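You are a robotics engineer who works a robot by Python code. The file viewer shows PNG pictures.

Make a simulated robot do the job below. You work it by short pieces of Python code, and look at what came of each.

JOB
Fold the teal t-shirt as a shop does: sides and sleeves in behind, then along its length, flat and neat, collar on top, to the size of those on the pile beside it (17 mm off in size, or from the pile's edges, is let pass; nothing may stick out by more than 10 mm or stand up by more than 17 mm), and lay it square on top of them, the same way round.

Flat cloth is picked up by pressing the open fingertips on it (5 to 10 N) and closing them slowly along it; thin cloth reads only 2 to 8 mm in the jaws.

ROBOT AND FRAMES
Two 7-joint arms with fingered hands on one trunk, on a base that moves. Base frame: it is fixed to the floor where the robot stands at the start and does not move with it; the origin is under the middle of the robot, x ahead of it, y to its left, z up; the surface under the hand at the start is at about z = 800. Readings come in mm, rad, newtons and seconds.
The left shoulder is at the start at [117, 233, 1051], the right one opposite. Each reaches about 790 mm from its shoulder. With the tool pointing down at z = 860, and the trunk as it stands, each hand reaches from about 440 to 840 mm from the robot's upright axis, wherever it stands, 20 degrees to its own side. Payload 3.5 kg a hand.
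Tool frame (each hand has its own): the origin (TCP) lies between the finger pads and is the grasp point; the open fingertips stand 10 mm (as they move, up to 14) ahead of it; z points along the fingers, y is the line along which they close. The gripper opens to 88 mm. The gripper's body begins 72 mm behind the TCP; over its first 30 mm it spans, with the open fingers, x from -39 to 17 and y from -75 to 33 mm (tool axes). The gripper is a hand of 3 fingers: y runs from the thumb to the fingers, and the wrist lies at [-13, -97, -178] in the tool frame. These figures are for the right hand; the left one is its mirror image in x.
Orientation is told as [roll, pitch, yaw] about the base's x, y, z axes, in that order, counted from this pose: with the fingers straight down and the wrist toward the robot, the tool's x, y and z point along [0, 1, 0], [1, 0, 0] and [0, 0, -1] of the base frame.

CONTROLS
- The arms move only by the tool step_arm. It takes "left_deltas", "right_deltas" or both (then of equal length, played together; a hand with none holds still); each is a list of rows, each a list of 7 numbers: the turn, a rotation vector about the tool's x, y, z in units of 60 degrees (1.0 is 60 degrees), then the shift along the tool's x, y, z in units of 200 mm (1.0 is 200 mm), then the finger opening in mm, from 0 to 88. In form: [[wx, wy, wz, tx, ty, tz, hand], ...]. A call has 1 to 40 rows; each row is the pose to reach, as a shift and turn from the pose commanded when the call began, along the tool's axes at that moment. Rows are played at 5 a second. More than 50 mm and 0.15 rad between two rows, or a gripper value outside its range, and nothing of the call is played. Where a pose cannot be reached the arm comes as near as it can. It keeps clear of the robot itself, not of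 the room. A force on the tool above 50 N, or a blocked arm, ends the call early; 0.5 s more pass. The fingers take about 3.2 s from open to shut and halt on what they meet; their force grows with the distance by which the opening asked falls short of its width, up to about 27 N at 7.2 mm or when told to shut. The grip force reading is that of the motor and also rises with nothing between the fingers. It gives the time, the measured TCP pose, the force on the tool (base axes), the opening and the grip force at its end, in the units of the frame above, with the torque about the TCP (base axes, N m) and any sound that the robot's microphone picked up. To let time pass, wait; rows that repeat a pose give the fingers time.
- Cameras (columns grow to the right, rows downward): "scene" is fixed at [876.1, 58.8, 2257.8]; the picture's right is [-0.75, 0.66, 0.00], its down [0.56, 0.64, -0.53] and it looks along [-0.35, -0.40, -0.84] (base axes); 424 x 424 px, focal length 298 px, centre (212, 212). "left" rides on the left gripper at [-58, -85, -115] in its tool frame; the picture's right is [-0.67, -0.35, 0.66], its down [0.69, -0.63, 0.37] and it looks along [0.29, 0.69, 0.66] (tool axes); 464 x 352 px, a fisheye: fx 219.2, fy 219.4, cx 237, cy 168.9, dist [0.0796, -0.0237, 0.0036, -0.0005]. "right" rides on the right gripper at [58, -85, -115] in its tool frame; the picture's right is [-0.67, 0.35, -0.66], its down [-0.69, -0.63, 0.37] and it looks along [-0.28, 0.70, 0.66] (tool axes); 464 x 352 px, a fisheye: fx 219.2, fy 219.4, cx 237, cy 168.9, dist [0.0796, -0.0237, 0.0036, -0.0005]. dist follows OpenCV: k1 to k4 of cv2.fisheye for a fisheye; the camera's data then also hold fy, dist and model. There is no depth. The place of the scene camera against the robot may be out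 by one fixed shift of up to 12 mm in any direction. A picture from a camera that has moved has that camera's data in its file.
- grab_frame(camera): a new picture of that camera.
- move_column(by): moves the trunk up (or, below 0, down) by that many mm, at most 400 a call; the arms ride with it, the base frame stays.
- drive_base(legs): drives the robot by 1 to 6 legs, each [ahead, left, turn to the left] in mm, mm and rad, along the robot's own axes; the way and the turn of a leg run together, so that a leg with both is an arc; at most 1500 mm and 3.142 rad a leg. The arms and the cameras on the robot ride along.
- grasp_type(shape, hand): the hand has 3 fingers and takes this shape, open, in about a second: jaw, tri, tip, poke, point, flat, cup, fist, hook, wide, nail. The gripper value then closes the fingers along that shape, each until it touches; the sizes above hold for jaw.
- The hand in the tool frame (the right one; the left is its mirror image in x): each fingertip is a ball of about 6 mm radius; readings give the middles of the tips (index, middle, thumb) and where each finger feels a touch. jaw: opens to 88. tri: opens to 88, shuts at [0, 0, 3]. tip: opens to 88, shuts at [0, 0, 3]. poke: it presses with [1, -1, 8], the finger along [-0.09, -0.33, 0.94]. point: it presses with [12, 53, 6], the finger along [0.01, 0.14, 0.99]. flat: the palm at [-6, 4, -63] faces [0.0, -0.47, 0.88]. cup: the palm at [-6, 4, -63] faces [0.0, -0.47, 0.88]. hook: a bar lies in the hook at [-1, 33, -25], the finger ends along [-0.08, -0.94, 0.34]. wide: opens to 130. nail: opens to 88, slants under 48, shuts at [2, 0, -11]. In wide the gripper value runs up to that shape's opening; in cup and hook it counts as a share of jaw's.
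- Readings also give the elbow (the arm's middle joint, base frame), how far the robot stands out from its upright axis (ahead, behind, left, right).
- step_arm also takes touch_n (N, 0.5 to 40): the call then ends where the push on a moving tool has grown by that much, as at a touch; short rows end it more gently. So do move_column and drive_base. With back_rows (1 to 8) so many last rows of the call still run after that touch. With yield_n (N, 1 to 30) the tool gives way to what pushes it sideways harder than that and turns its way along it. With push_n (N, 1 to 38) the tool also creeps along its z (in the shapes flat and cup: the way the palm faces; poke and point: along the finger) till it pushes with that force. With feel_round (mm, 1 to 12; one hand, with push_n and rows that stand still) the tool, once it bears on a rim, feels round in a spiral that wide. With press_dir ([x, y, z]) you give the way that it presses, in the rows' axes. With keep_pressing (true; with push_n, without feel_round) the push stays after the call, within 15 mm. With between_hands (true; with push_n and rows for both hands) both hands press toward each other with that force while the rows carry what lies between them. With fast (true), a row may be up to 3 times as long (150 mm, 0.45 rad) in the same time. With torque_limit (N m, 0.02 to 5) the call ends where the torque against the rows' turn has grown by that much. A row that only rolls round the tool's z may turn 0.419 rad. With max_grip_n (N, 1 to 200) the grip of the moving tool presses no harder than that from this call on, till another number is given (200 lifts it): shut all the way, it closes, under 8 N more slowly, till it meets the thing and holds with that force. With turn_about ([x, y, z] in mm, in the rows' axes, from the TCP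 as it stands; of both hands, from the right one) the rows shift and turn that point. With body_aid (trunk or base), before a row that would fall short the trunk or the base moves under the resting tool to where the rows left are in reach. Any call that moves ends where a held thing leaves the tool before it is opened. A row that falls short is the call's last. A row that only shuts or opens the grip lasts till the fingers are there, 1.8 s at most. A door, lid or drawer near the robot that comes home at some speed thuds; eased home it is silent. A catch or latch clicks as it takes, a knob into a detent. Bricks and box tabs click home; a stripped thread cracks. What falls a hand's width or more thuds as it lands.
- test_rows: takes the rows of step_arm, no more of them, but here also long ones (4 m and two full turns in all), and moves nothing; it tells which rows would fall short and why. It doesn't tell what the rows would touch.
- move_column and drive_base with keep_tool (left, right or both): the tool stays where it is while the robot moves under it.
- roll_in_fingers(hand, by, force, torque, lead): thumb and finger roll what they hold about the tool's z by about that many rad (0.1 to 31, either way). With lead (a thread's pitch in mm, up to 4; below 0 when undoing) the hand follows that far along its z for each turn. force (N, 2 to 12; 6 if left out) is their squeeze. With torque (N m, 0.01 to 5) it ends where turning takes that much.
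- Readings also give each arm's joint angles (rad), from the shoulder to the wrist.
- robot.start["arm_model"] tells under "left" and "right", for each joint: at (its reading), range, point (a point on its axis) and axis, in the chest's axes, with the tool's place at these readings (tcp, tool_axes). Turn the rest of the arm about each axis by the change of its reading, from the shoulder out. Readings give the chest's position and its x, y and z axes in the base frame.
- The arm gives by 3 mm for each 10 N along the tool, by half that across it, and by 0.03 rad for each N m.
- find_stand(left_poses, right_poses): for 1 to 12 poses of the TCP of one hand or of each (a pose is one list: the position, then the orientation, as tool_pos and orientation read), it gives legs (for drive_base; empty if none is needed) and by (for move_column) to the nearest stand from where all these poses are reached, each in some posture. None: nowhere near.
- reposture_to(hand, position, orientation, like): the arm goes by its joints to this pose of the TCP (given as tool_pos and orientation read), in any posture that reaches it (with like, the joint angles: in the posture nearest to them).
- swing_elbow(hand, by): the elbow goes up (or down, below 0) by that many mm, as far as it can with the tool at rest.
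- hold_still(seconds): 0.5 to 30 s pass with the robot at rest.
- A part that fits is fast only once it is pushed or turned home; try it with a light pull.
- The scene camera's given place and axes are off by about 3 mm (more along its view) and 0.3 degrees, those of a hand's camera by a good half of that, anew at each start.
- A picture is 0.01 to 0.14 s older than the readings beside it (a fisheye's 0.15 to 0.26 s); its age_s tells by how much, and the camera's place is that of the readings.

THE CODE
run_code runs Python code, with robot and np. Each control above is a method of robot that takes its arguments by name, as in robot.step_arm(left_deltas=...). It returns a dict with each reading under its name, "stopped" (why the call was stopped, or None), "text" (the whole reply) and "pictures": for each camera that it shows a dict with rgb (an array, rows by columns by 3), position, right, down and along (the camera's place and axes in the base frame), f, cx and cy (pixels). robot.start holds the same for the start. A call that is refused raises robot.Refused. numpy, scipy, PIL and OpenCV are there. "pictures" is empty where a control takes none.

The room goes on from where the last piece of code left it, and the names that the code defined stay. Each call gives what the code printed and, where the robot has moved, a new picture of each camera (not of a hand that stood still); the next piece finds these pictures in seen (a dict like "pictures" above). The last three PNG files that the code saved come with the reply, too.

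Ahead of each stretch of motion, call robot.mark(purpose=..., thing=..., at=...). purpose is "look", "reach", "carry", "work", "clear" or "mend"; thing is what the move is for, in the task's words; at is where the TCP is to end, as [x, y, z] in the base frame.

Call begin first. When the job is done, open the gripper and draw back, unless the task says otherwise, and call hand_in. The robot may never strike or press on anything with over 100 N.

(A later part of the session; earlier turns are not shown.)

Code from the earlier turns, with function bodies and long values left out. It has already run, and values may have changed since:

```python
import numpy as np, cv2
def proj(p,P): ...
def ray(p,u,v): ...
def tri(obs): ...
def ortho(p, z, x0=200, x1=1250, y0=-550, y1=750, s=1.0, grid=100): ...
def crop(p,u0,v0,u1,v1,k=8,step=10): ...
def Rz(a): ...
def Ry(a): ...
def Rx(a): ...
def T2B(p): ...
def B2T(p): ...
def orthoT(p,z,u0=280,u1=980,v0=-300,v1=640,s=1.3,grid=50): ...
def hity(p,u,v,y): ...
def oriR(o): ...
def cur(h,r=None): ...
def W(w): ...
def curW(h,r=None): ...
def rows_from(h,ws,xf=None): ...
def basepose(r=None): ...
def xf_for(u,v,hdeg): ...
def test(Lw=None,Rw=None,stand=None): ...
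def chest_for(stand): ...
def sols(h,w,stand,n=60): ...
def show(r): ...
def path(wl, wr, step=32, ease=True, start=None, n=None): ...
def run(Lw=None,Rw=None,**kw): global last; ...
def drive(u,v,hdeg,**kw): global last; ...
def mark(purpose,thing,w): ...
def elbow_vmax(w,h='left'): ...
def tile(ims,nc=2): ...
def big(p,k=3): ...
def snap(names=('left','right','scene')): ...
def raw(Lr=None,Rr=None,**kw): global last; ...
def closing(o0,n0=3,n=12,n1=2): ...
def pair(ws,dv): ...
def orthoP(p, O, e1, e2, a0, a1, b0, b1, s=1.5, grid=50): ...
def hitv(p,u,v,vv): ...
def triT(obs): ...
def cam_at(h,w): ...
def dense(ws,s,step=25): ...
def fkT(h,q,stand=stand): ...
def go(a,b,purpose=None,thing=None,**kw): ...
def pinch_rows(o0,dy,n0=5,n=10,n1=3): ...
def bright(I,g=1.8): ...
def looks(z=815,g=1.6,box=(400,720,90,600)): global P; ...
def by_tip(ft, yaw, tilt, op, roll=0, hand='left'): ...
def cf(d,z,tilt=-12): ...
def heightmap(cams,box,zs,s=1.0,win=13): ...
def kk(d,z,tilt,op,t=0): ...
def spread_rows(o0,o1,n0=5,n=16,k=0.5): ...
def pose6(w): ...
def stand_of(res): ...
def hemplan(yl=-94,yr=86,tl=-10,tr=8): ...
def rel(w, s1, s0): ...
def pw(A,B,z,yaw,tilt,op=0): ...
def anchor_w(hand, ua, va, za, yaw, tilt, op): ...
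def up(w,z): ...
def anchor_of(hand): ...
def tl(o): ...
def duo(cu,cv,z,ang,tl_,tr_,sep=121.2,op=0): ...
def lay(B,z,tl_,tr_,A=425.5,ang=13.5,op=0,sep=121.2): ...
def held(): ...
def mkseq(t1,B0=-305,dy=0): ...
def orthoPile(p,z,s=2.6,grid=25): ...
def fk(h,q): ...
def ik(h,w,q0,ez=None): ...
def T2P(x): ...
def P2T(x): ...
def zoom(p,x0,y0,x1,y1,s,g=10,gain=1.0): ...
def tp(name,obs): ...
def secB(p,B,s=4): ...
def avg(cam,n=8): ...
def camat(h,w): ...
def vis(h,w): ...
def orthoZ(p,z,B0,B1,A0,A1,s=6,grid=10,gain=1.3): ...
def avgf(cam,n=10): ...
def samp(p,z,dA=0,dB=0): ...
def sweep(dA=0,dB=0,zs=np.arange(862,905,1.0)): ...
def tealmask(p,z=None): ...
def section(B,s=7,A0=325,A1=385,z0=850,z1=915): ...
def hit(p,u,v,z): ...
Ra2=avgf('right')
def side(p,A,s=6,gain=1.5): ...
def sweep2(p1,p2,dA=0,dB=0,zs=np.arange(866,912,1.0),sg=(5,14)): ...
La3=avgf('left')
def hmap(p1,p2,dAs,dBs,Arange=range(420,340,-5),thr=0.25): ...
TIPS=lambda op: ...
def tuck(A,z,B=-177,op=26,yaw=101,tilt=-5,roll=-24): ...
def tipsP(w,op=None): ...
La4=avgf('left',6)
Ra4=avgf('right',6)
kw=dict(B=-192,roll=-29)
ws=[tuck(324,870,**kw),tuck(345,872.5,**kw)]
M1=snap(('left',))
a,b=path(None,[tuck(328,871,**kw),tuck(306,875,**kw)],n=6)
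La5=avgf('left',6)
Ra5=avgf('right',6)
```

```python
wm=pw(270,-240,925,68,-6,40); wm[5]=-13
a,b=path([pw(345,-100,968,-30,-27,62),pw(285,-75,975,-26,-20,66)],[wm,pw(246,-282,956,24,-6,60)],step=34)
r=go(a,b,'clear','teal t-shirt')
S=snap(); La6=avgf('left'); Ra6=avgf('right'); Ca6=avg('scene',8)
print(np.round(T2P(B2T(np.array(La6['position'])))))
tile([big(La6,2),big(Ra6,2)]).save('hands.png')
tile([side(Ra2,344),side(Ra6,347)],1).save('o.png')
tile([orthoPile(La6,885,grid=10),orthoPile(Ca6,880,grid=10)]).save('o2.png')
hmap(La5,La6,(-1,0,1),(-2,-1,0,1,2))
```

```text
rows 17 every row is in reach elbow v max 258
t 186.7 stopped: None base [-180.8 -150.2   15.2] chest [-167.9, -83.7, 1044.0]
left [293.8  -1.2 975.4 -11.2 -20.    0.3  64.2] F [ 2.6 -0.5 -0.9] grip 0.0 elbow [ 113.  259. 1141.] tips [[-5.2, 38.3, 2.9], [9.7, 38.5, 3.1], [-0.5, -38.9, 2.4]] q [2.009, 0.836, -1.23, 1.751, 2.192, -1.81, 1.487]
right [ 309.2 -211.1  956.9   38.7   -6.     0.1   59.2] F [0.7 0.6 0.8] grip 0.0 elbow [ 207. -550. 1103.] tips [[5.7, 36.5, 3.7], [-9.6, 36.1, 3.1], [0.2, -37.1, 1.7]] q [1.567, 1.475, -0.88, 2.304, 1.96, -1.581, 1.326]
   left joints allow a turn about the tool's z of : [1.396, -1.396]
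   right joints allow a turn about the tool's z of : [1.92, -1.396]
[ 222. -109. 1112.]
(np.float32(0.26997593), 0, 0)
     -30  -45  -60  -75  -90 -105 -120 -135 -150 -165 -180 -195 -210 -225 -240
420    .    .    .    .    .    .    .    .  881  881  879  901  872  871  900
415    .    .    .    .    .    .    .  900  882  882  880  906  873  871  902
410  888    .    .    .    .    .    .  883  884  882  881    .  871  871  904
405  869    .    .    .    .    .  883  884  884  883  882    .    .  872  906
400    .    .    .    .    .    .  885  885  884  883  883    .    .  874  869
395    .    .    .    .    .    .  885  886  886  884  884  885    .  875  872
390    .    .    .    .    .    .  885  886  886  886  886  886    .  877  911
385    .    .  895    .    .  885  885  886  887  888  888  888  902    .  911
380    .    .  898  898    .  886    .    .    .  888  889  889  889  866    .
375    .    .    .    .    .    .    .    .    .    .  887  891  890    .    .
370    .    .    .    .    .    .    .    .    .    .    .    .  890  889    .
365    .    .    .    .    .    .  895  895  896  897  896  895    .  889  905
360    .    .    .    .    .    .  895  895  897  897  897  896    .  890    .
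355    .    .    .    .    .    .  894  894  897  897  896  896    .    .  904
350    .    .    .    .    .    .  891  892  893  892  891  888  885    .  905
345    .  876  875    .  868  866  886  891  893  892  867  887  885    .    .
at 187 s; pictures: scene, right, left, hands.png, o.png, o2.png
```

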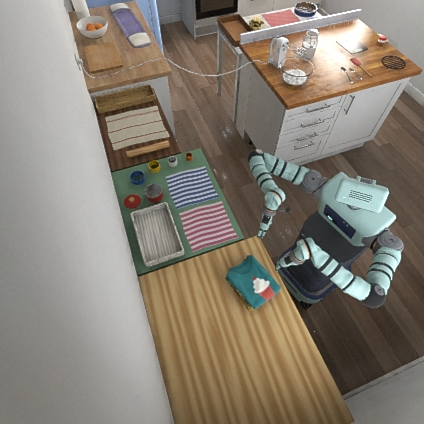

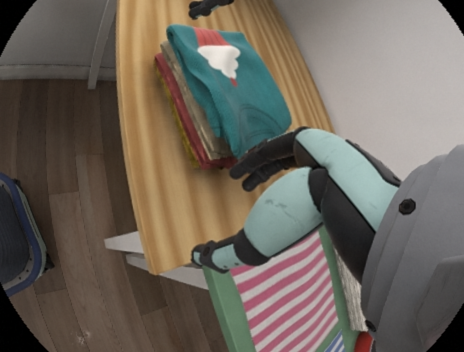

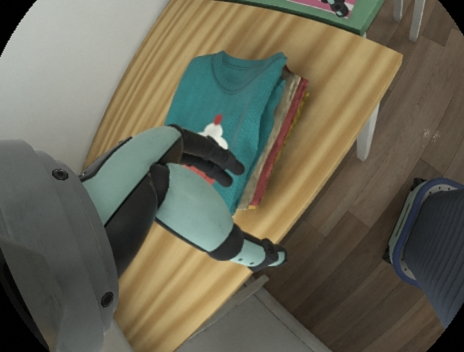

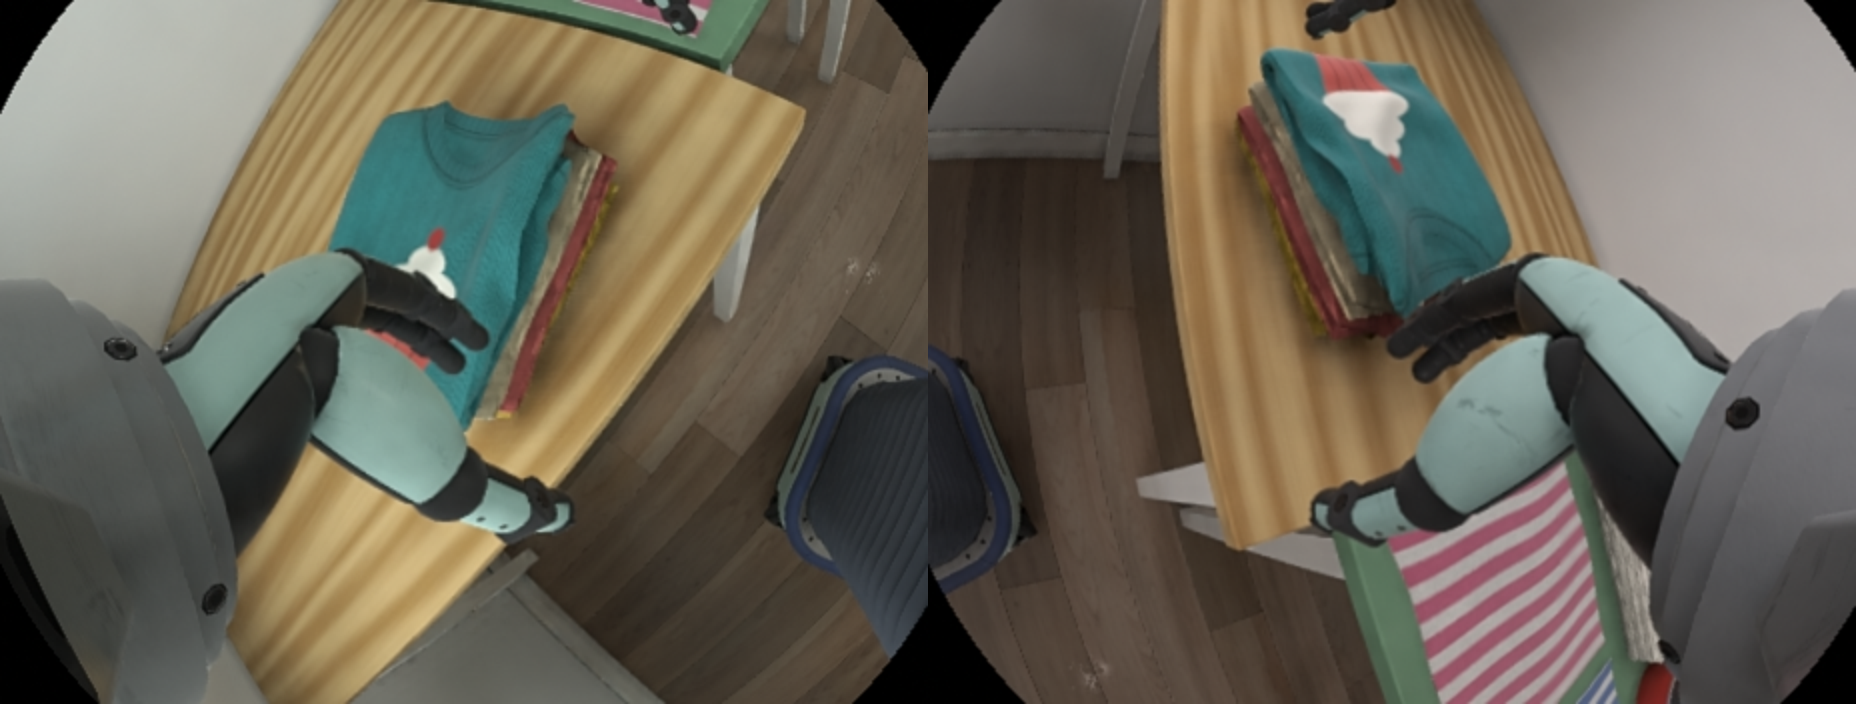

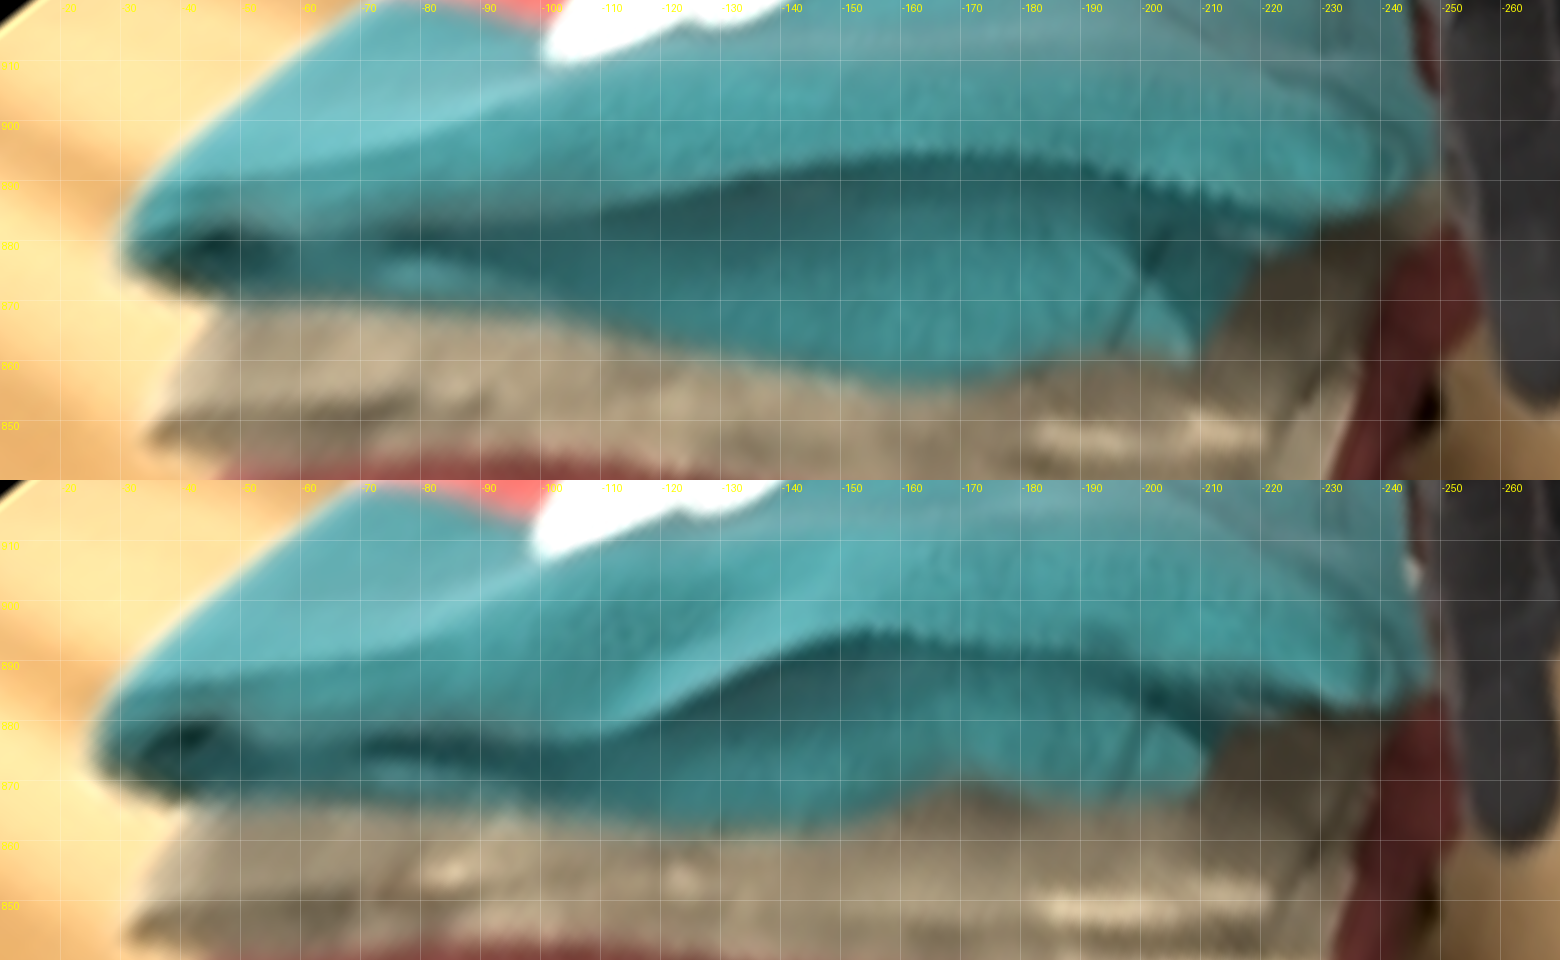

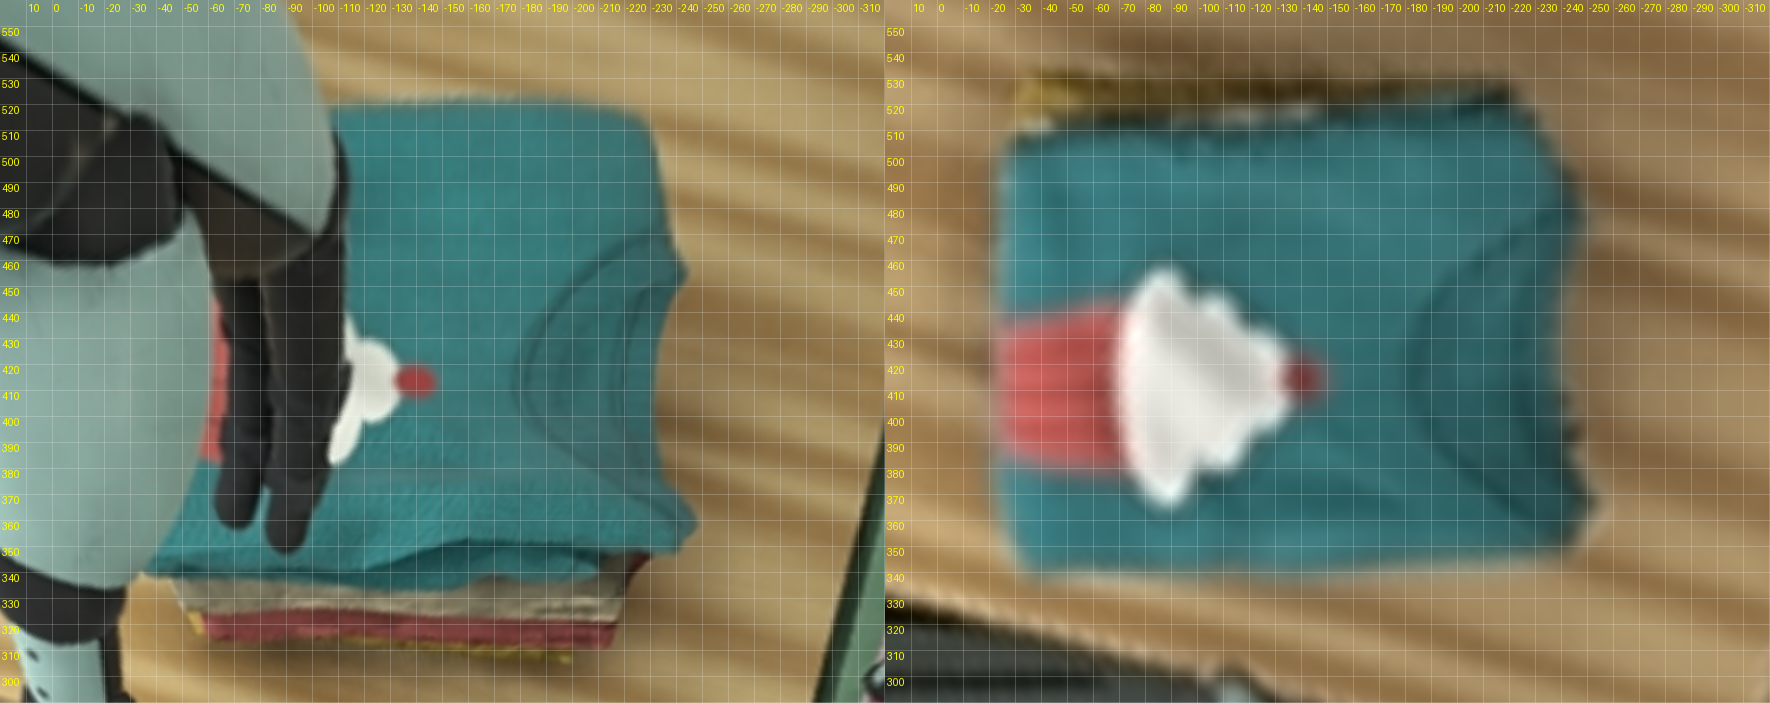

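Request:
hand_in()

```text
Handed in.
```

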